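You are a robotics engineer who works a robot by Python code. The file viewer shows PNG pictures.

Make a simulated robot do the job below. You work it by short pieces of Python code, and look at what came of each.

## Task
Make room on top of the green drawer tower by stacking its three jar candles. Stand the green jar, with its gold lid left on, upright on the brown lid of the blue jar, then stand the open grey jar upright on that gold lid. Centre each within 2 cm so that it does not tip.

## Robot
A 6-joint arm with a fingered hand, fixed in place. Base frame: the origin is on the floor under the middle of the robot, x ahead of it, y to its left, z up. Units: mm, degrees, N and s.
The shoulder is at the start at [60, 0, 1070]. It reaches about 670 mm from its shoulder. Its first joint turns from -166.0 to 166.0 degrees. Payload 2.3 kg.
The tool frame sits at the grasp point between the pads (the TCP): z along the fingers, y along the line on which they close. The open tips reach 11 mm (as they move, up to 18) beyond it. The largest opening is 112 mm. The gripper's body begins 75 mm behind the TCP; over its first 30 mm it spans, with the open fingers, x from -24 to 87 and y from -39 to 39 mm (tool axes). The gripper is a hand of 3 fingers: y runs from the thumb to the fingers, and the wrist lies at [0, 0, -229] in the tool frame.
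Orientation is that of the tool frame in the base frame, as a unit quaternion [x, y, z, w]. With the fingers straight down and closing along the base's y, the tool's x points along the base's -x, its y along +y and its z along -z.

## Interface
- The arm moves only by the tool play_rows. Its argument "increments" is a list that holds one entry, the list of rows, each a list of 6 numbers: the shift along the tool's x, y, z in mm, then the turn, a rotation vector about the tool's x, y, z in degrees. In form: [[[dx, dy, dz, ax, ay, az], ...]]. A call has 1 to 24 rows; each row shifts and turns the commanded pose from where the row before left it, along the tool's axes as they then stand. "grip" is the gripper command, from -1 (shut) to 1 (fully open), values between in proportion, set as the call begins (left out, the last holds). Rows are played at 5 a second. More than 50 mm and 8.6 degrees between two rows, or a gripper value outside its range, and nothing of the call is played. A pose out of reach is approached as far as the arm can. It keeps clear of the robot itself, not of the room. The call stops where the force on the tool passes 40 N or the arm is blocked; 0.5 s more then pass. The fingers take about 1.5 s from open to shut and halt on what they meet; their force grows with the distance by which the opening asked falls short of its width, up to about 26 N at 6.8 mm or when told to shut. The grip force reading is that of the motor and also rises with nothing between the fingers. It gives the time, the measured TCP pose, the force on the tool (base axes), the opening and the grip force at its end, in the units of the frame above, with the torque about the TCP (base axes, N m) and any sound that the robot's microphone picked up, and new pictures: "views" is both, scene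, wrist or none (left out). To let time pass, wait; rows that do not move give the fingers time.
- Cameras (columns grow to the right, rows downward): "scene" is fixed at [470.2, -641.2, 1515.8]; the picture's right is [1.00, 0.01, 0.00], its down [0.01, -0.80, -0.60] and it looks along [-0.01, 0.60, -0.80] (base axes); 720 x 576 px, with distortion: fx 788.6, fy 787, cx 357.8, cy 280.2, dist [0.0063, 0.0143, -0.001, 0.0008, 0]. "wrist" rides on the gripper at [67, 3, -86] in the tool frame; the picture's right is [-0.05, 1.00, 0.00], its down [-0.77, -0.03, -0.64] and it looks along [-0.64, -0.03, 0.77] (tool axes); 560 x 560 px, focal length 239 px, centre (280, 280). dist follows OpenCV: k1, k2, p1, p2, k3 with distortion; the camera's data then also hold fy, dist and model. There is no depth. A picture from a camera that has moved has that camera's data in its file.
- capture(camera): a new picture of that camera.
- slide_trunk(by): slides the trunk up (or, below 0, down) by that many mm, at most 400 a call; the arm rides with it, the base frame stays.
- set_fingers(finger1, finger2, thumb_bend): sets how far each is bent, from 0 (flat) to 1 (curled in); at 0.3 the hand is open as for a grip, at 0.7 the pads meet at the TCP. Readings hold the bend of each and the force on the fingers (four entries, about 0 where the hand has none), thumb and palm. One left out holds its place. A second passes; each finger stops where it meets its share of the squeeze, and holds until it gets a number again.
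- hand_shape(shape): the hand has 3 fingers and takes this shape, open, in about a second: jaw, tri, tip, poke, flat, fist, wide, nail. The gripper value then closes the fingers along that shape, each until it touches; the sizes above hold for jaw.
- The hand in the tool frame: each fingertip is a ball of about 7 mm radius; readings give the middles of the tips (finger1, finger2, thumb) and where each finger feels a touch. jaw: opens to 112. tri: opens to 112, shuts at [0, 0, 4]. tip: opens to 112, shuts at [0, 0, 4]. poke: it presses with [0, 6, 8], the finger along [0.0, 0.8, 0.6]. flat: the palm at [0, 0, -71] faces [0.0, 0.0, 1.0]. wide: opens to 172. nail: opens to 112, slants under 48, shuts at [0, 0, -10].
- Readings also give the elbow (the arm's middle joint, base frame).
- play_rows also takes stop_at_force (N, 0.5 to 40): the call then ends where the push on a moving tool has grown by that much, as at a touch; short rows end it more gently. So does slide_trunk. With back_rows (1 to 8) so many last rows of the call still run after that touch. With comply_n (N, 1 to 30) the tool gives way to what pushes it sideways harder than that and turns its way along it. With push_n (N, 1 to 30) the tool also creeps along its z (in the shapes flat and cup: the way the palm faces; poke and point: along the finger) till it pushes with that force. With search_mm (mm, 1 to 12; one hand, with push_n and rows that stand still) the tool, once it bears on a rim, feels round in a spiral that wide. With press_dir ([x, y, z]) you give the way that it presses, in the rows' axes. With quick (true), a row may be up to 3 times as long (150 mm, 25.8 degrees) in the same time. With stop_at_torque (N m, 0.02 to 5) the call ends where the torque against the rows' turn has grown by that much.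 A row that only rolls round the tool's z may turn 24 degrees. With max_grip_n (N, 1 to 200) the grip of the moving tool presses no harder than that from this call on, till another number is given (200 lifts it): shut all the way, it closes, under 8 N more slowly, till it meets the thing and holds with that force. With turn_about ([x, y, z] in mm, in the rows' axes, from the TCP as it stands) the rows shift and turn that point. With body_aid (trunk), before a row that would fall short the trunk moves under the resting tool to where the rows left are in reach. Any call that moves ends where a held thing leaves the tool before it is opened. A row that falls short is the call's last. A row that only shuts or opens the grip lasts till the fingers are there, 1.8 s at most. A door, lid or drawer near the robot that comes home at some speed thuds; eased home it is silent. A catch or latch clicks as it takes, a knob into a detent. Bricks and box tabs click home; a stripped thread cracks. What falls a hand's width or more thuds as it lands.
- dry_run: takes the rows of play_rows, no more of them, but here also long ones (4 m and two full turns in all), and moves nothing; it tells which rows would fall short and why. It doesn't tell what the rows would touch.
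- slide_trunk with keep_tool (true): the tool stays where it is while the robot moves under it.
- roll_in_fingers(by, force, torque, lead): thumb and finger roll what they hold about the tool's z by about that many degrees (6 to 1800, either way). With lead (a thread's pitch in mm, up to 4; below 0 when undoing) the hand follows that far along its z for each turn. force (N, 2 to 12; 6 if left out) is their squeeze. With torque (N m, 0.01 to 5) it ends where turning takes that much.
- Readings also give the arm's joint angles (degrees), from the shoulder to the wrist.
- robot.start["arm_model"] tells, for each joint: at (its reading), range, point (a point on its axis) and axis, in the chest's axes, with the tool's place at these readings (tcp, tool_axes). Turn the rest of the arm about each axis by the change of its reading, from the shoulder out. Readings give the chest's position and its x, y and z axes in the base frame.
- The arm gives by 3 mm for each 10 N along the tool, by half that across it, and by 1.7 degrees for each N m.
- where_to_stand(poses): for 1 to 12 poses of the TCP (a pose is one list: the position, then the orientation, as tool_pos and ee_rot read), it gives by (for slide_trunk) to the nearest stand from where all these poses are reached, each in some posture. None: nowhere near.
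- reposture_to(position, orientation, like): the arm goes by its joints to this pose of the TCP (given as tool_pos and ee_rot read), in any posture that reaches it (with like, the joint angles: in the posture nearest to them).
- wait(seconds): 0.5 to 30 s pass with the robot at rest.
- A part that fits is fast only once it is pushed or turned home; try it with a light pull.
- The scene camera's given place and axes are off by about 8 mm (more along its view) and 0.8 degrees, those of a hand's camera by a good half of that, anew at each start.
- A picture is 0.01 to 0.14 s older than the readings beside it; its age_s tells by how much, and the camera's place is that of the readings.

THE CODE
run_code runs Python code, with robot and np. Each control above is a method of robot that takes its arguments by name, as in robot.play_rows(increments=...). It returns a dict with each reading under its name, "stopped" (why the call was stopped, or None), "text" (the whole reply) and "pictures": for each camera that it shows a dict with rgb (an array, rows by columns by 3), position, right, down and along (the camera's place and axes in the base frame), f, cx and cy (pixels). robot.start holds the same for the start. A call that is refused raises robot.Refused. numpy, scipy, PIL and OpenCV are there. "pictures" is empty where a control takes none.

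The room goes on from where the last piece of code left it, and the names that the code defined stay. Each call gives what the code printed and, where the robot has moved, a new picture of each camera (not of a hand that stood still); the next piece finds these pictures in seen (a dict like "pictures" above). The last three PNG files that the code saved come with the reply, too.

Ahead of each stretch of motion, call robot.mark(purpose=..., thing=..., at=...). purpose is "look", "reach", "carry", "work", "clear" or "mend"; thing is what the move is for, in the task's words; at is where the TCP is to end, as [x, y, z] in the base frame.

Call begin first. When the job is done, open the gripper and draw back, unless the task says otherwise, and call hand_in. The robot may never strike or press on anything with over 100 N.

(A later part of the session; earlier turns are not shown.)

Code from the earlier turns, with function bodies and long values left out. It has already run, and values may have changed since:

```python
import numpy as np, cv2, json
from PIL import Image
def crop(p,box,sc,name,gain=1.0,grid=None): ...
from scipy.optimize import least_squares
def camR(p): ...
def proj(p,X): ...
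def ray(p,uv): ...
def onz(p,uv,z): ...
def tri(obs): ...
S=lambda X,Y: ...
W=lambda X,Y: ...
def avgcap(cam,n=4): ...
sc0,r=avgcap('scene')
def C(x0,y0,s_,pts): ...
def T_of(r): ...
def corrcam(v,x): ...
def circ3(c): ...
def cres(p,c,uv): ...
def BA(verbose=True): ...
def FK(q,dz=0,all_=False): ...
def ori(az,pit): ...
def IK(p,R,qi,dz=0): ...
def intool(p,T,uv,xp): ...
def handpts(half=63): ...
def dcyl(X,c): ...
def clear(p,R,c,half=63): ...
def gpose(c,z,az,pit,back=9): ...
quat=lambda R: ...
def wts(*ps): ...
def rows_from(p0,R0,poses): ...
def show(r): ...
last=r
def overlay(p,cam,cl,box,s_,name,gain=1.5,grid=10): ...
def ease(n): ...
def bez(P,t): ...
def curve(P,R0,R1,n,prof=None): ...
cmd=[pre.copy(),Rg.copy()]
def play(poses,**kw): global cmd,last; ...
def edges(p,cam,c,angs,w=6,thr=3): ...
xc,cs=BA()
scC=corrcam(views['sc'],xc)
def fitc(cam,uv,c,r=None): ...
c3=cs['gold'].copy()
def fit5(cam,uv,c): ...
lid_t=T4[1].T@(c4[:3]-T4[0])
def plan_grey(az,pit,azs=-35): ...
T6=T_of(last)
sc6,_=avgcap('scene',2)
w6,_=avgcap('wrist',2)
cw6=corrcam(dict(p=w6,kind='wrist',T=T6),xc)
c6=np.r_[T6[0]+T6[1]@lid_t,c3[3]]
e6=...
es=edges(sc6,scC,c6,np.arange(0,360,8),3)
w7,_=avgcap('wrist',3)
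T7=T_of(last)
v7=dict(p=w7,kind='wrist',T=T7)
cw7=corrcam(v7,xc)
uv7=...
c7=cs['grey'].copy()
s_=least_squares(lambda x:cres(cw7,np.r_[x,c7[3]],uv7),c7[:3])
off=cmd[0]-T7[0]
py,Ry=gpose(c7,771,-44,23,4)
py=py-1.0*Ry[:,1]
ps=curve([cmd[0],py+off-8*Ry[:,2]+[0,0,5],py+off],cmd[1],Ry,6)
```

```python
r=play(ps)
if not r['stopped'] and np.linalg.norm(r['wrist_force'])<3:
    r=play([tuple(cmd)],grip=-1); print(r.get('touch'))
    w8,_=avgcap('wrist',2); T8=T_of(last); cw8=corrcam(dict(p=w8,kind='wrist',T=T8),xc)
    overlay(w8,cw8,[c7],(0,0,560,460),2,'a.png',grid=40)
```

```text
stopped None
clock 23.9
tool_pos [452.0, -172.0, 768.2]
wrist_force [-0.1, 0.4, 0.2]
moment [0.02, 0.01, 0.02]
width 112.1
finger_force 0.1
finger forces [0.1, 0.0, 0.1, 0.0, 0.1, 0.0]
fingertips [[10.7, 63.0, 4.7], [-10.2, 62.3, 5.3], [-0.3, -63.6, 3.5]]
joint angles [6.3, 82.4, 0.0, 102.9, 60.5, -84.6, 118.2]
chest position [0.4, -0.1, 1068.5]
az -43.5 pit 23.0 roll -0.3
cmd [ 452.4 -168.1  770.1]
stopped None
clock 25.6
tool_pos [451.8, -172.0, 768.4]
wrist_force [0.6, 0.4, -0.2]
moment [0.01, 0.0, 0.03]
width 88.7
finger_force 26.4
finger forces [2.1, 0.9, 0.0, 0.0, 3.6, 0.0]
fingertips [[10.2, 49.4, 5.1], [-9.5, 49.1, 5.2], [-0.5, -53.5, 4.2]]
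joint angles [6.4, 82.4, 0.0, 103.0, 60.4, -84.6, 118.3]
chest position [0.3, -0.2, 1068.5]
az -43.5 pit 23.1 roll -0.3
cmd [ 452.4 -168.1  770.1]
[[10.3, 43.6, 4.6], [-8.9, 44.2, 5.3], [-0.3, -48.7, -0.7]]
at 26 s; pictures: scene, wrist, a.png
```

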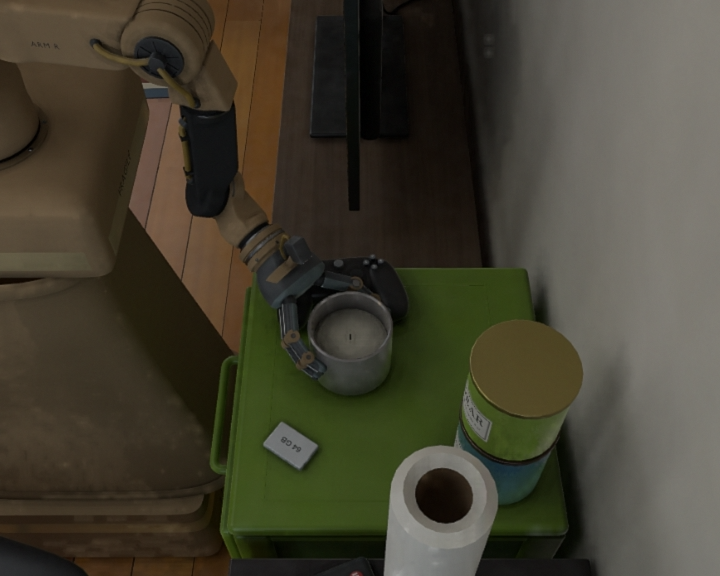

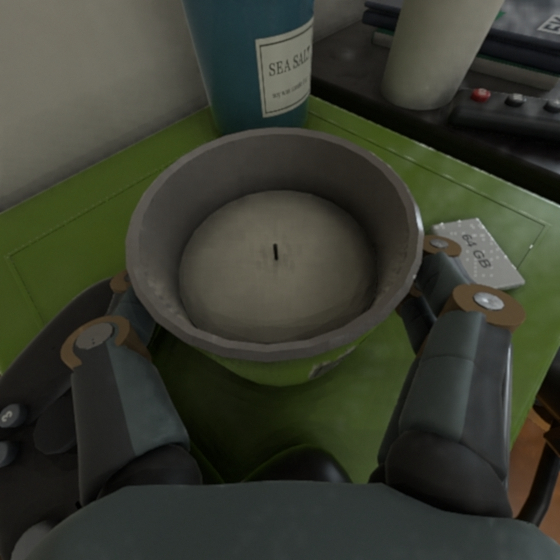

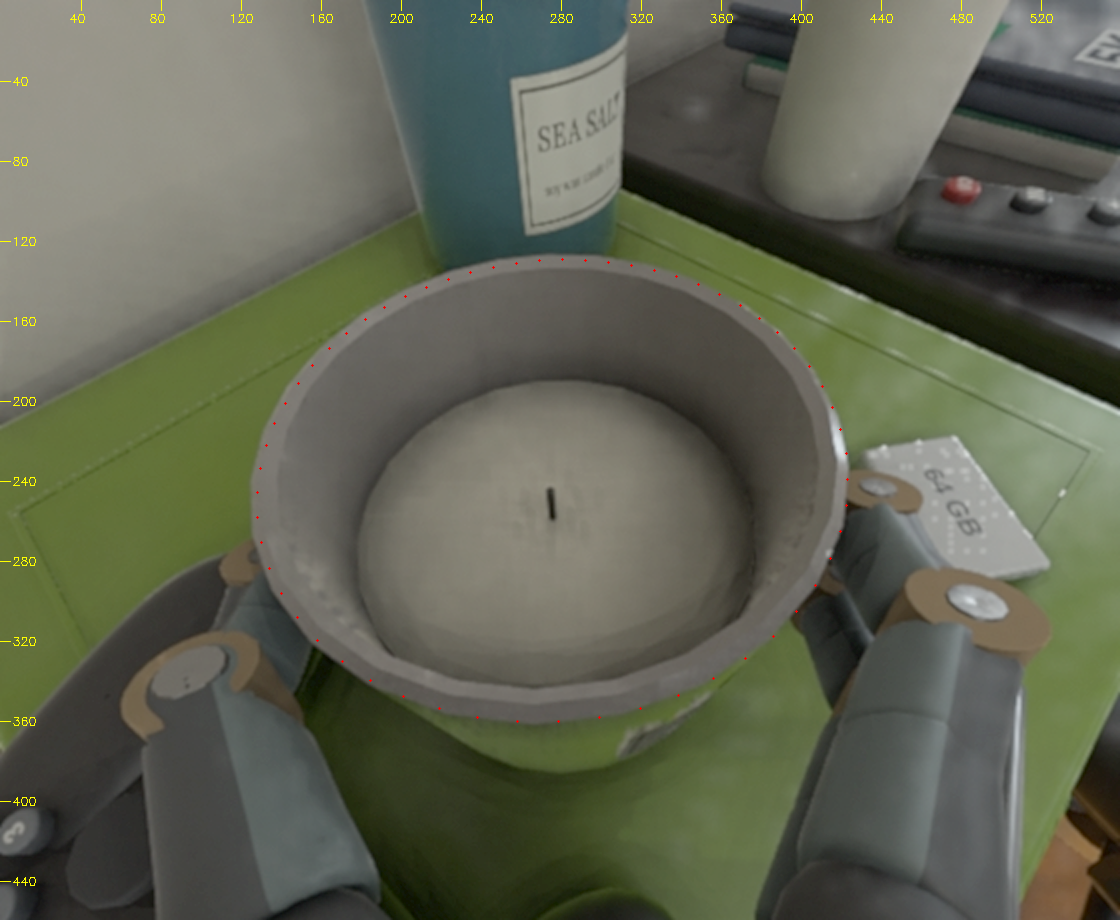

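```python
r=robot.wait(seconds=0.5); last=r; print(r['text'])
```

```text
clock: 26.1
tool_pos: [452.0, -171.9, 768.5]
ee_rot: [0.773, -0.312, 0.513, 0.204]
wrist_force: [0.2, 0.2, 0.2]
mean force: [0.25, 0.57, 0.27]
moment: [0.14, -0.1, 0.01]
width: 83.9
finger_force: 26.0
shape: jaw
bend: [0.4, 0.4, 0.4]
finger forces: [13.2, 13.3, 0.1, 0.0, 26.6, 0.0]
fingertips: [[10.4, 48.5, 3.7], [-9.5, 49.1, 5.2], [0.8, -51.1, 4.2]]
touch: [[10.4, 44.1, 4.7], [-8.7, 44.4, 4.9], [-1.0, -47.6, -0.7]]
joint angles: [6.4, 82.4, 0.0, 103.0, 60.4, -84.5, 118.2]
elbow: [287.8, -27.4, 1069.8]
trunk travel left (down, up): [-425.0, 165.0]
chest position: [0.4, 0.0, 1068.5]
chest axes: [[1.0, 0.0001, 0.0002], [-0.0001, 1.0, -0.001], [-0.0002, 0.001, 1.0]]
at 26 s; pictures: scene, wrist
```

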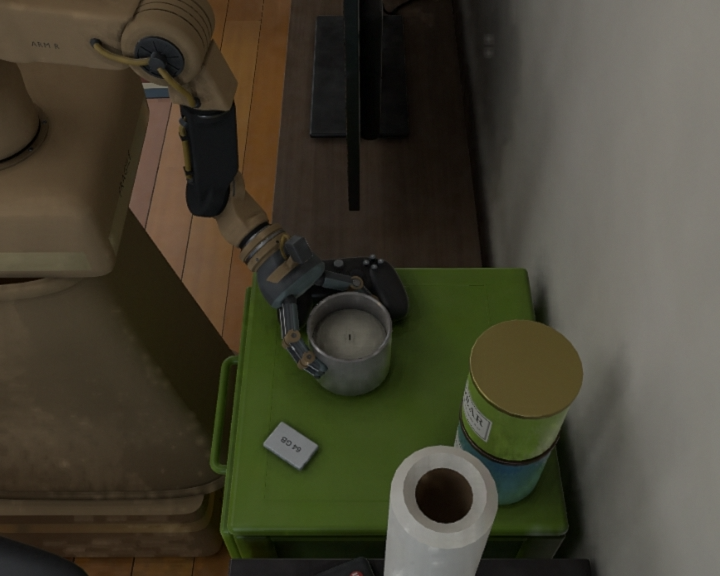

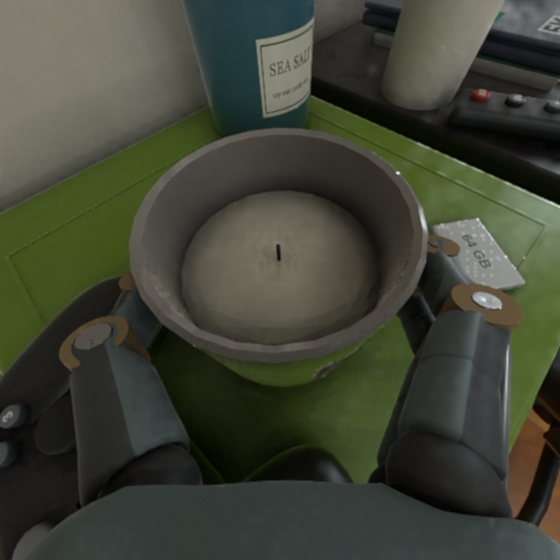

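```python
w8,_=avgcap('wrist',2); T8=T_of(last); cw8=corrcam(dict(p=w8,kind='wrist',T=T8),xc)
c8=c7.copy(); angs=np.r_[np.arange(-150,60,7)]
e8=edges(w8,cw8,c8,angs,6)
sc8,_=avgcap('scene',2); es=edges(sc8,scC,c6,np.arange(0,360,8),3); gxy=least_squares(lambda x:cres(scC,np.r_[x,c6[2:]],es),c6[:2],loss='soft_l1').x; print('gold now',gxy)
c8[:2]=least_squares(lambda x:cres(cw8,np.r_[x,c8[2:]],e8),c8[:2],loss='soft_l1').x; print(c8)
rim_t=T8[1].T@(c8[:3]-T8[0]); print(rim_t)
gold_top=np.array([611.3,-302.1,927.9,48.6]); Hy=77.3
Rs=ori(-36,23); Rs_m=Rs@(cmd[1].T@T8[1])
pset=np.r_[gold_top[:2],gold_top[2]+Hy]-Rs_m@rim_t; over=pset+[0,0,16]; print(pset)
p0=cmd[0].copy(); dd=(over-p0)*[1,1,0]
ps=curve([p0,p0+[0,0,130],p0+[0,0,275]+.05*dd,over-.45*dd+[0,0,16],over],cmd[1],Rs,20)
q=np.array(last['joint angles'])
for p,R in ps:
    q,e=IK(p,R,q); c=p+R@rim_t; bz=c[2]-Hy; dh=np.linalg.norm(c[:2]-gold_top[:2])-96
    print(p,q,'gap h %.0f v %.0f'%(dh,bz-gold_top[2]))
print(robot.dry_run(increments=[rows_from(*cmd,ps+[(pset-[0,0,5],Rs)])])['text'])
```

```text
gold now [ 610.6 -302.2]
[ 456.3 -175.   797.1   47.3]
[28.3 -0.9 -6.3]
[ 606.6 -299.6  976.6]
[ 452.4 -168.1  772.5] [  5.3  81.5   0.  103.2  61.8 -84.  117.4] gap h 107 v -204
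[ 452.5 -168.1  779.5] [  5.4  79.8   0.  105.   61.5 -84.  117.4] gap h 107 v -197
[ 452.5 -168.2  791.1] [  5.6  76.9   0.  107.8  61.1 -84.  117.3] gap h 106 v -186
[ 452.7 -168.4  806.8] [  5.8  73.    0.  111.3  60.5 -83.6 116.8] gap h 106 v -170
[ 453.3 -168.8  826.4] [  6.2  68.1   0.  115.2  59.6 -82.6 115.8] gap h 105 v -150
[ 454.3 -169.7  849.3] [  6.7  62.3   0.  119.1  58.3 -80.7 113.9] gap h 104 v -127
[ 456.3 -171.4  874.9] [  7.4  55.8   0.  122.4  56.7 -77.5 110.8] gap h 101 v -102
[ 459.7 -174.3  902.4] [  8.4  48.9   0.  124.8  54.7 -72.8 106.4] gap h 97 v -74
[ 465.4 -179.1  930.8] [  9.7  42.2   0.  125.5  52.6 -66.5 100.6] gap h 90 v -46
[ 474.5 -186.9  958.3] [ 11.5  36.6   0.  123.9  50.5 -58.8  93.7] gap h 78 v -18
[ 488.3 -198.7  982.1] [ 13.8  33.4   0.  119.3  48.7 -50.5  86.4] gap h 59 v 5
[ 507.  -214.6  997.9] [ 16.3  33.6   0.  112.   47.1 -42.6  79.8] gap h 35 v 21
[ 527.5 -232.2 1004.5] [ 18.6  36.7   0.  103.2  45.9 -36.   74.5] gap h 8 v 28
[ 547.1 -248.8 1004.9] [ 20.5  41.2   0.   94.1  45.4 -30.5  69.9] gap h -18 v 28
[ 564.4 -263.7 1002.6] [ 22.   46.    0.   85.1  46.1 -25.6  65. ] gap h -41 v 26
[ 579.2 -276.2  999.4] [ 23.2  50.6   0.   76.6  48.6 -21.3  59.1] gap h -60 v 23
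[ 590.9 -286.3  996.5] [ 24.   54.8   0.   68.8  53.3 -17.7  51.5] gap h -75 v 20
[ 599.6 -293.6  994.3] [ 24.6  58.3   0.   62.3  60.2 -14.9  42.5] gap h -87 v 18
[ 604.8 -298.1  993. ] [ 24.9  60.6   0.   57.8  67.1 -13.2  34.4] gap h -94 v 16
[ 606.6 -299.6  992.6] [ 25.   61.5   0.   56.2  70.2 -12.7  30.9] gap h -96 v 16
every row is in reach
fingertips at the last pose, as now bent (base frame): [[585.0, -345.0, 978.0], [579.0, -342.0, 959.0], [640.0, -262.0, 969.0]]
at 26 s; pictures: scene, wrist
```

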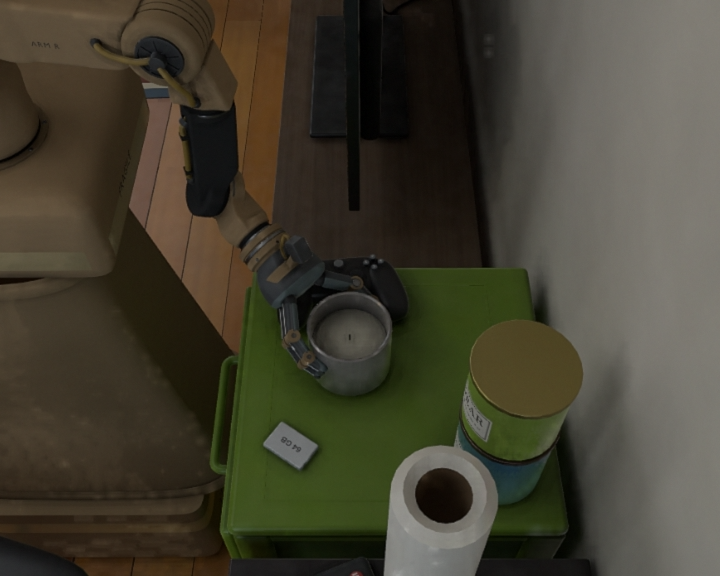

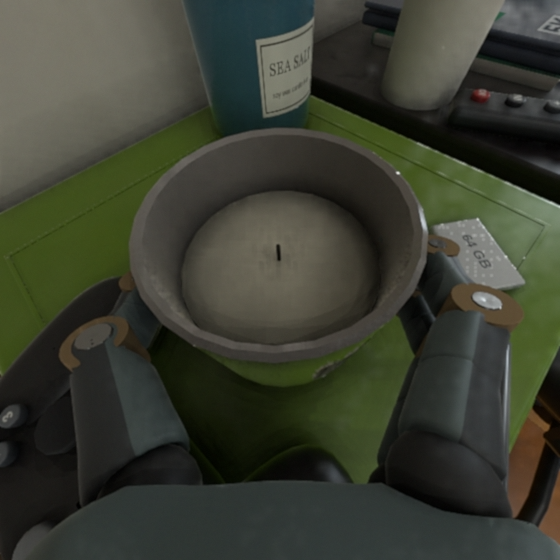

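```python
robot.mark(purpose='carry',thing='grey jar',at=[float(v) for v in pset])
r=play(ps+[ps[-1]]*2); print(r.get('mean force'),r.get('touch'))
w9,_=avgcap('wrist',2); T9=T_of(last); cw9=corrcam(dict(p=w9,kind='wrist',T=T9),xc); sc9,_=avgcap('scene',3)
c9=np.r_[T9[0]+T9[1]@rim_t,47.3]; print(c9)
overlay(w9,cw9,[c9,gold_top],(100,100,460,440),3,'a.png',grid=20)
overlay(sc9,scC,[c9,c9-[0,0,Hy,2.5],gold_top],(440,240,640,470),5,'b.png',grid=20)
```

```text
stopped None
clock 31.5
tool_pos [606.9, -300.9, 990.5]
wrist_force [0.3, -0.3, -4.3]
moment [0.0, 0.0, 0.01]
width 83.0
finger_force 26.0
finger forces [12.5, 13.0, 0.0, 0.0, 25.0, 0.0]
fingertips [[9.6, 47.6, 5.0], [-10.1, 49.0, 5.2], [0.8, -51.1, 4.2]]
joint angles [25.4, 61.4, 0.0, 56.5, 67.3, -12.0, 33.1]
chest position [-0.3, -1.1, 1071.1]
az -35.6 pit 23.1 roll -0.1
cmd [ 606.6 -299.6  992.6]
[0.1, 0.04, -4.27] [[10.0, 44.7, 5.1], [-9.2, 45.6, 5.3], [-1.6, -46.7, 0.6]]
[ 611.7 -303.3 1019.1   47.3]
at 32 s; pictures: scene, wrist, a.png, b.png
```

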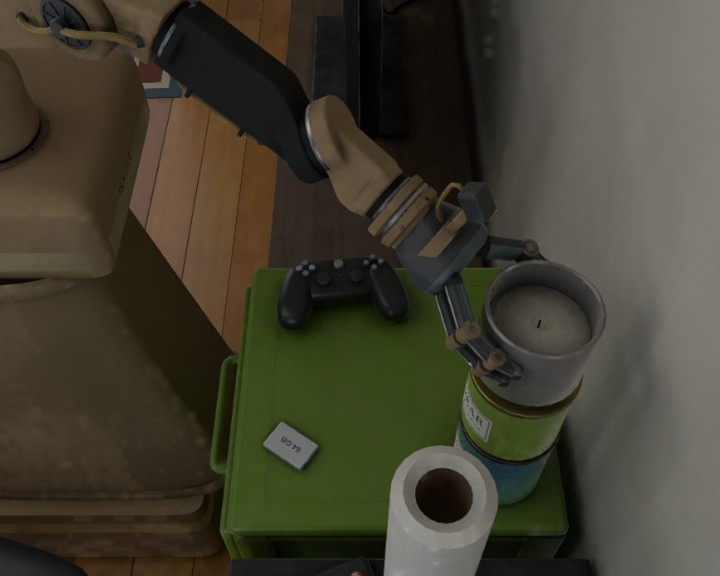

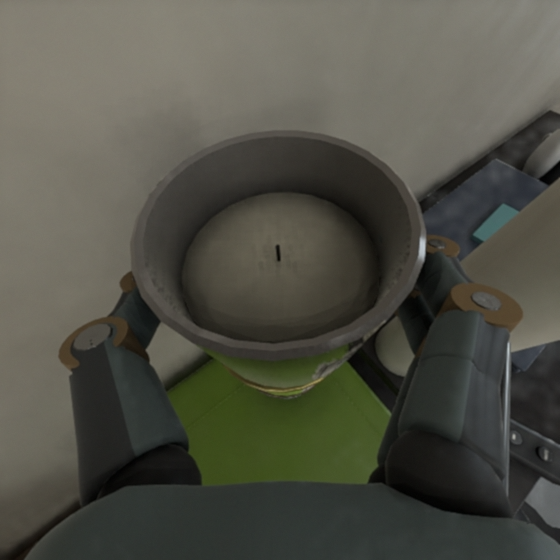

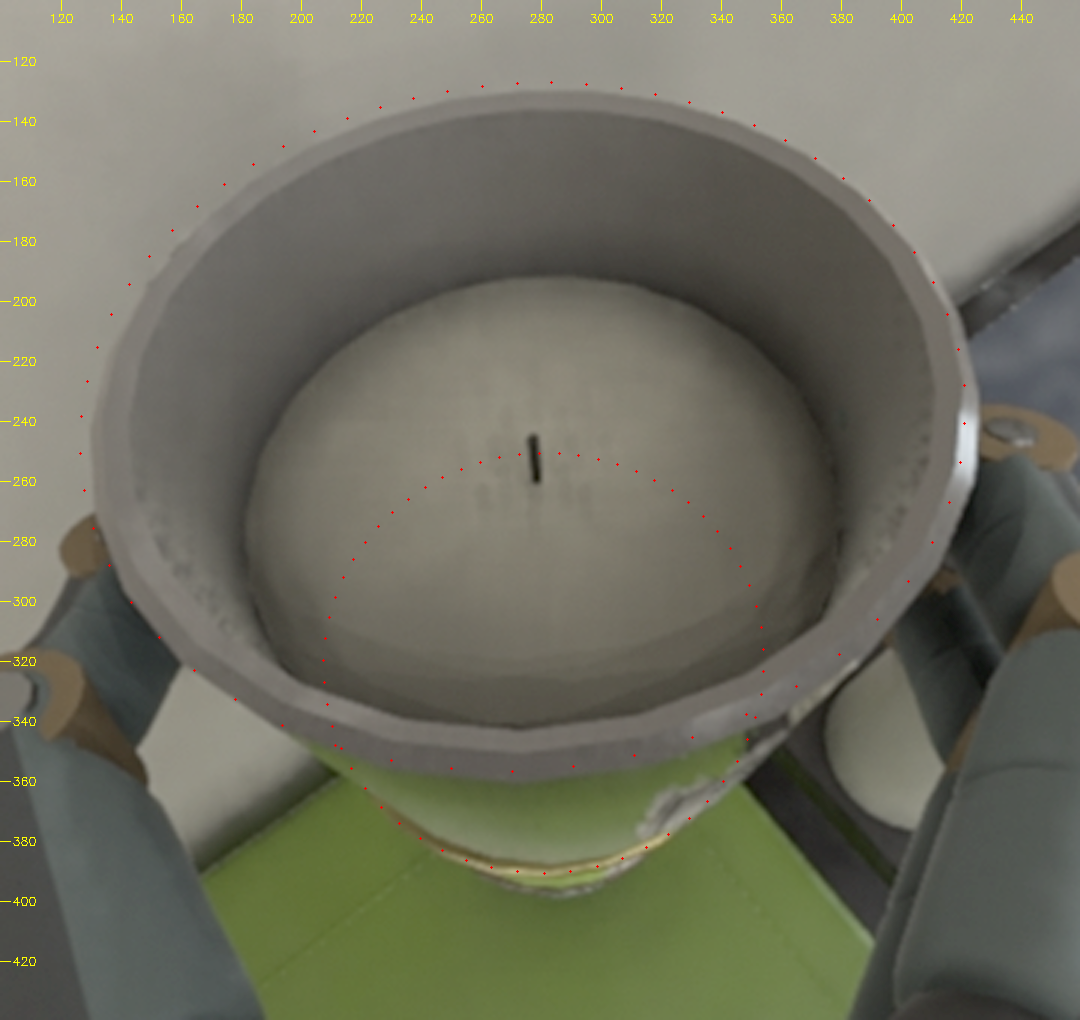

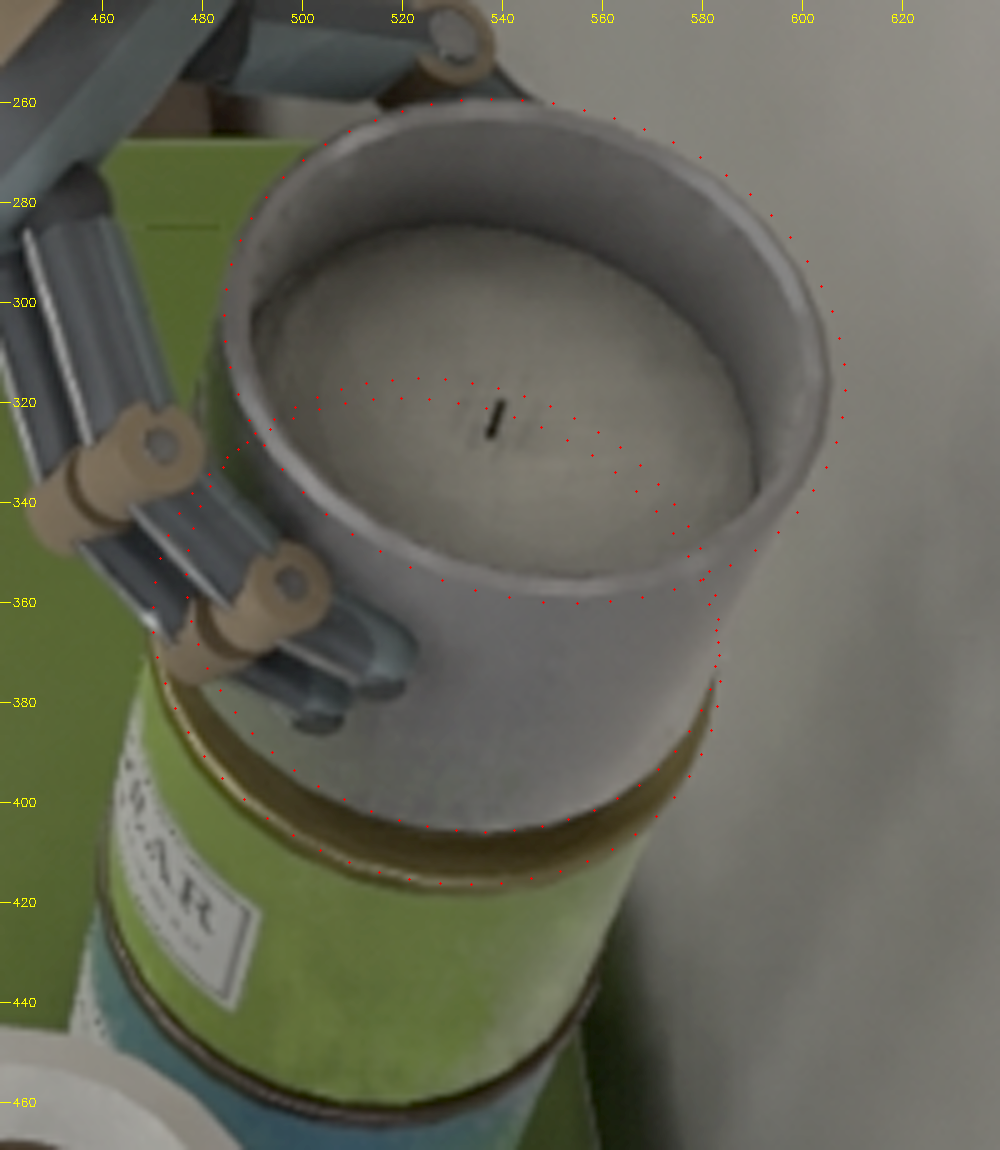

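```python
p0=cmd[0].copy()
ps=[(p0+np.array([0,.8,0])*min(1,dz/8)-[0,0,dz],cmd[1]) for dz in(3,7,10,12,13.5,14.5,15.5,16.5,17.5,18.5,19.5)]
r=play(ps,stop_at_force=4)
```

```text
STOPPED clock: 33.8
tool_pos: [604.4, -300.9, 977.9]
ee_rot: [0.794, -0.256, 0.526, 0.167]
wrist_force: [-0.2, 0.2, -1.7]
moment: [0.11, -0.09, -0.01]
width: 83.0
finger_force: 25.8
shape: jaw
bend: [0.41, 0.4, 0.4]
finger forces: [12.8, 13.2, 0.0, 0.1, 25.7, 0.0]
fingertips: [[10.4, 48.7, 3.5], [-10.4, 48.5, 5.3], [0.8, -51.1, 4.2]]
touch: [[9.5, 44.0, 5.4], [-10.0, 45.7, 4.9], [-1.0, -46.7, 1.5]]
joint angles: [25.5, 63.1, 0.0, 56.7, 58.1, -13.0, 43.1]
elbow: [256.8, -95.0, 1146.0]
joints allow a turn about the tool's z of: [130.0, -220.0]
trunk travel left (down, up): [-425.0, 165.0]
chest position: [-0.8, -1.0, 1071.0]
chest axes: [[1.0, 0.0, -0.0001], [0.0, 1.0, -0.0003], [0.0001, 0.0003, 1.0]]
stopped in row 9: the force on the tool changed by as much as was asked; the commanded pose now lies on the row's line, as far along as the tool got
stopped stopped in row 9: the force on the tool changed by as much as was asked; the commanded pose now lies on the row's line, as far along as the tool got
clock 33.8
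tool_pos [604.4, -300.9, 977.9]
wrist_force [-0.2, 0.2, -1.7]
moment [0.11, -0.09, -0.01]
width 83.0
finger_force 25.8
finger forces [12.8, 13.2, 0.0, 0.1, 25.7, 0.0]
fingertips [[10.4, 48.7, 3.5], [-10.4, 48.5, 5.3], [0.8, -51.1, 4.2]]
joint angles [25.5, 63.1, 0.0, 56.7, 58.1, -13.0, 43.1]
chest position [-0.8, -1.0, 1071.0]
az -35.5 pit 23.0 roll -0.2
cmd [ 604.4 -300.9  977.9]
at 34 s; pictures: scene, wrist
```

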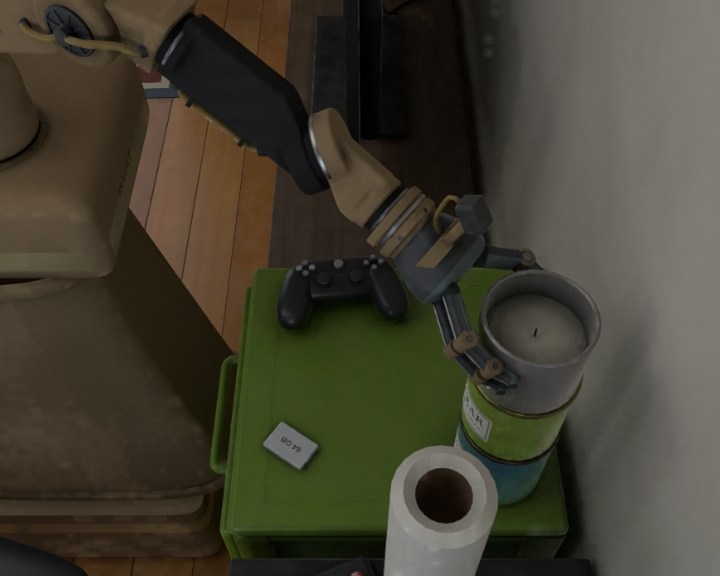

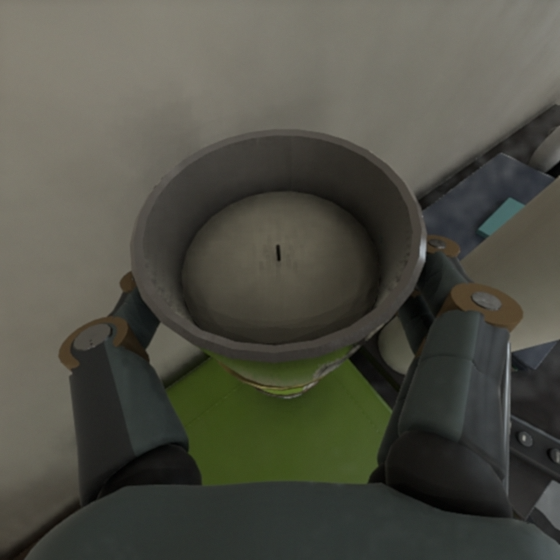

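```python
ub=cmd[1][:,2]*[1,1,0]; ub/=np.linalg.norm(ub)
end=cmd[0]-140*ub+[0,0,45]
robot.mark(purpose='clear',thing='grey jar',at=[float(v) for v in end])
r=play([tuple(cmd)],grip=1)
```

```text
stopped None
clock 35.2
tool_pos [606.8, -302.4, 978.3]
wrist_force [0.3, -0.9, 0.1]
moment [-0.04, 0.0, 0.02]
width 111.3
finger_force 0.1
finger forces [0.0, 0.0, 0.0, 0.1, 0.0, 0.0]
fingertips [[10.8, 62.9, 4.0], [-10.3, 63.4, 3.8], [0.1, -64.1, 3.7]]
joint angles [25.6, 63.1, 0.0, 56.9, 57.8, -13.1, 43.3]
chest position [-0.0, 0.1, 1070.6]
az -35.6 pit 23.0 roll 0.0
cmd [ 604.4 -300.9  977.9]
at 35 s; pictures: scene, wrist
```

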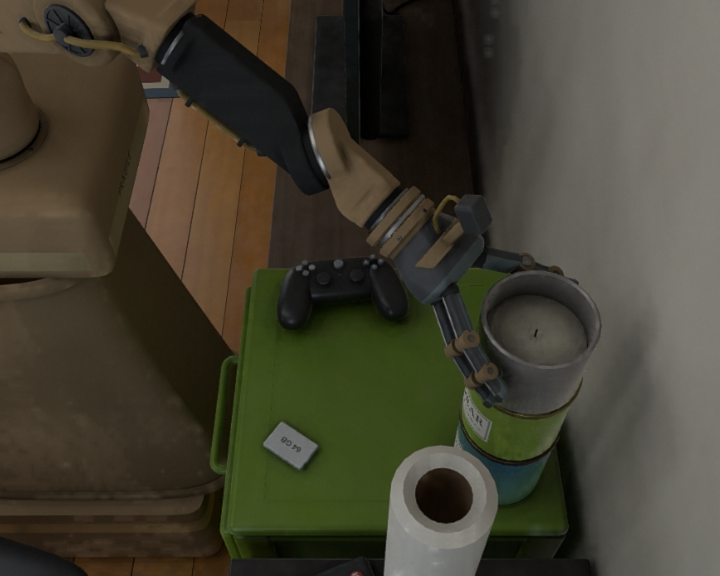

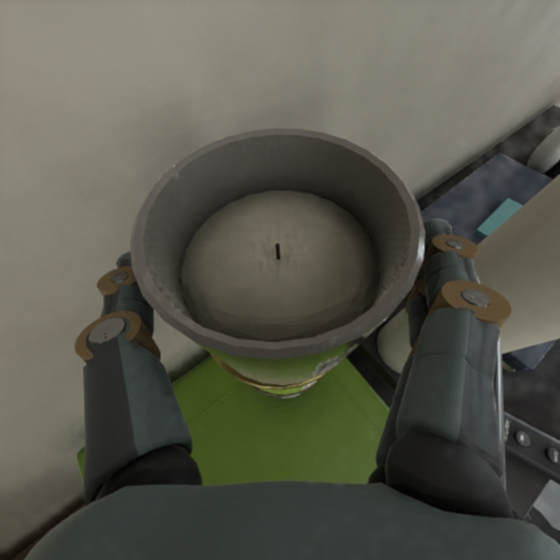

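```python
p0=cmd[0].copy(); end=p0-150*ub+[0,0,15]
ps=curve([p0,p0-80*ub,end],cmd[1],cmd[1],10)
print(robot.dry_run(increments=[rows_from(*cmd,ps)])['text'].split('\n')[0])
r=play(ps)
wF,_=avgcap('wrist',3); TF=T_of(last); cwF=corrcam(dict(p=wF,kind='wrist',T=TF),xc); scF,_=avgcap('scene',3)
cy=np.array([610.5,-302.5,927.9+Hy,47.3])
for w_ in (4,2.5):
    es=edges(scF,scC,cy,np.arange(-40,200,8),w_); cy[:2]=least_squares(lambda x:cres(scC,np.r_[x,cy[2:]],es),cy[:2],loss='soft_l1').x
print('grey rim',cy,'gold',gxy,'brown',cs['brown'])
overlay(scF,scC,[cy,np.r_[gxy,927.9,48.6],cs['brown']],(430,250,630,520),4,'a.png',grid=20)
overlay(wF,cwF,[cy,np.r_[gxy,927.9,48.6],cs['brown']],(170,20,390,340),3,'b.png',grid=20)
dif=np.abs(scF['rgbf']-sc0['rgbf']).max(2); Image.fromarray(np.hstack([sc0['rgb'][230:,200:620],scF['rgb'][230:,200:620],np.repeat((dif*4).clip(0,255).astype(np.uint8)[230:,200:620,None],3,2)])).save('c.png')
```

```text
every row is in reach
stopped None
clock 38.3
tool_pos [486.0, -214.8, 991.5]
wrist_force [0.0, 0.7, -0.3]
moment [-0.03, -0.02, -0.02]
width 111.4
finger_force 0.2
finger forces [0.0, 0.0, 0.1, 0.0, 0.1, 0.0]
fingertips [[10.5, 62.7, 6.2], [-9.8, 62.3, 3.3], [0.1, -64.1, 3.7]]
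joint angles [20.2, 30.8, 0.0, 120.4, 34.6, -46.1, 90.4]
chest position [-0.4, 0.4, 1070.6]
az -35.8 pit 23.0 roll 0.1
cmd [ 482.3 -213.8  992.9]
grey rim [ 609.5 -303.6 1005.2   47.3] gold [ 610.6 -302.2] brown [ 611.  -302.3  831.5   48.5]
at 38 s; pictures: scene, wrist, a.png, b.png, c.png
```

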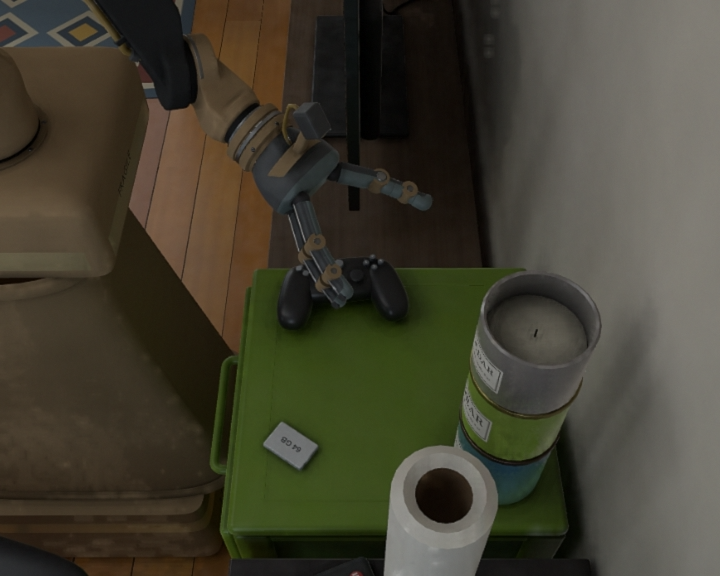

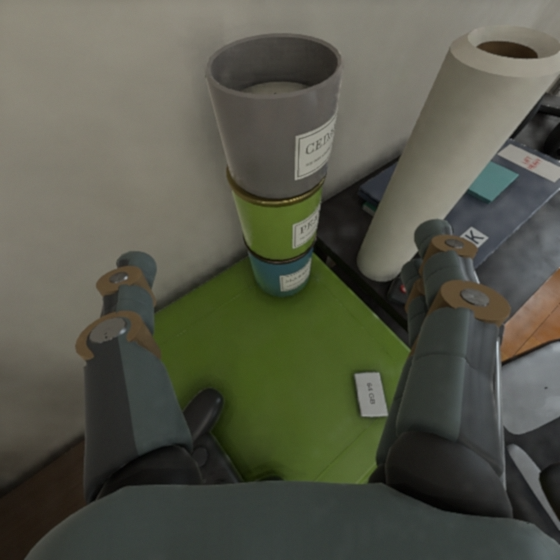

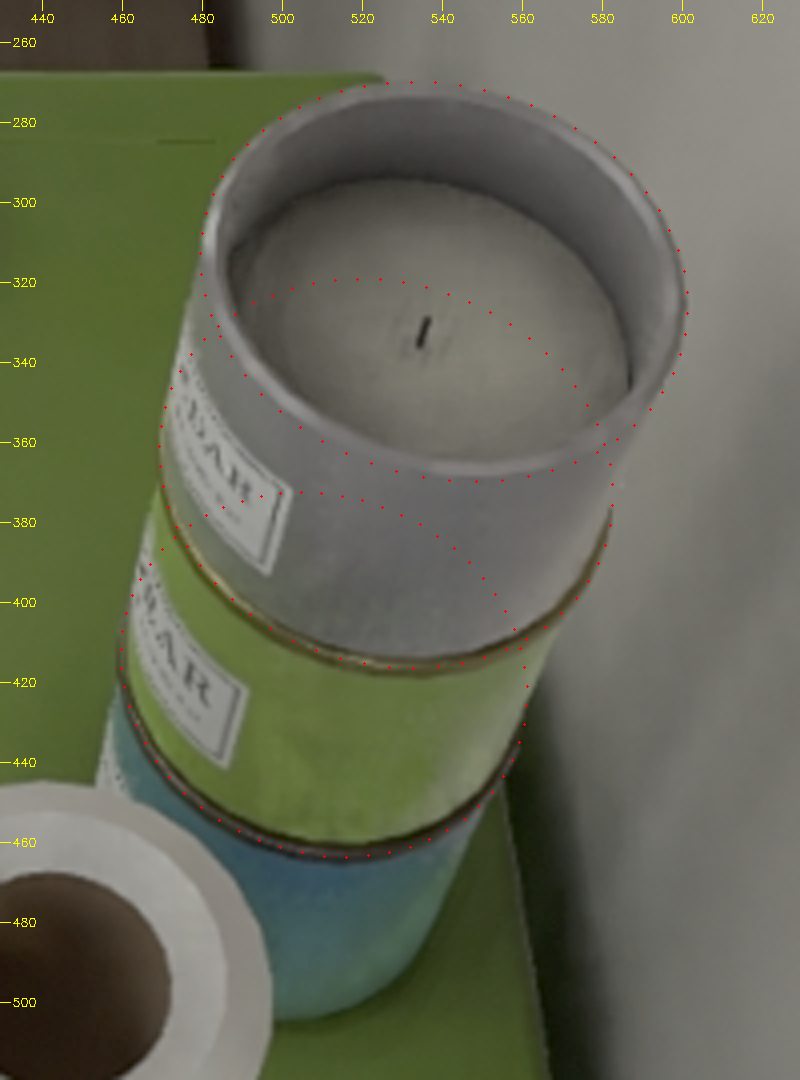

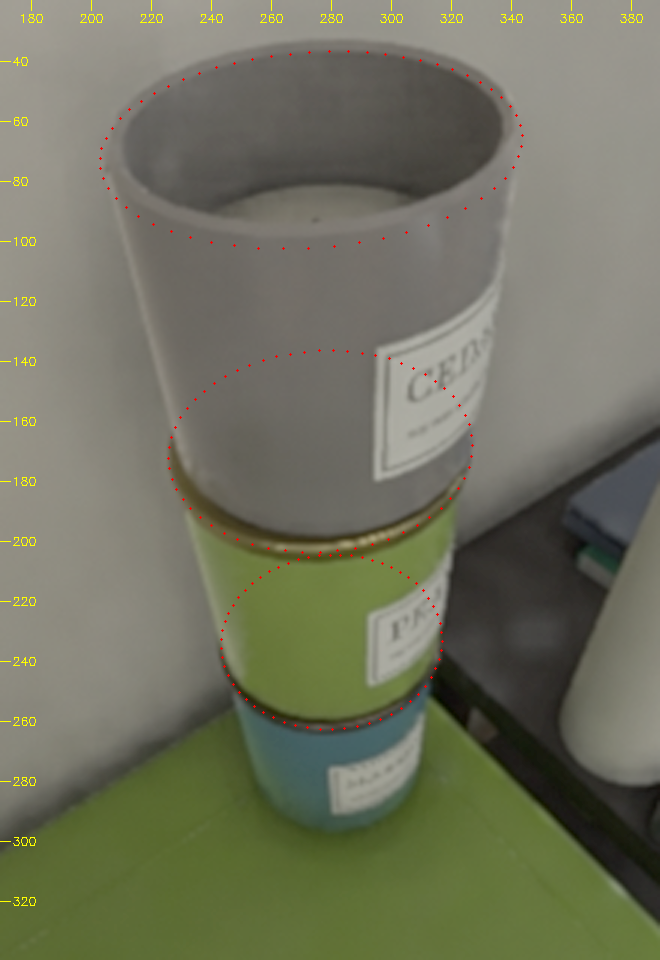

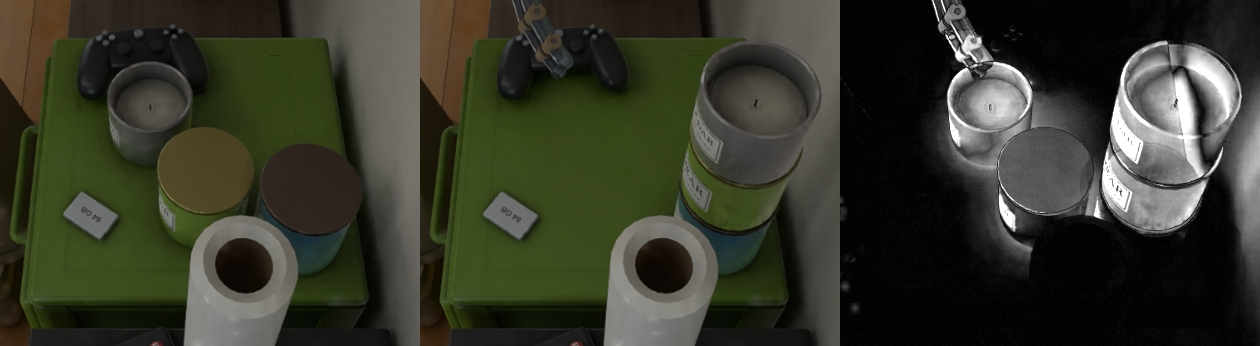

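Request:
hand_in()

```text
Handed in.
```

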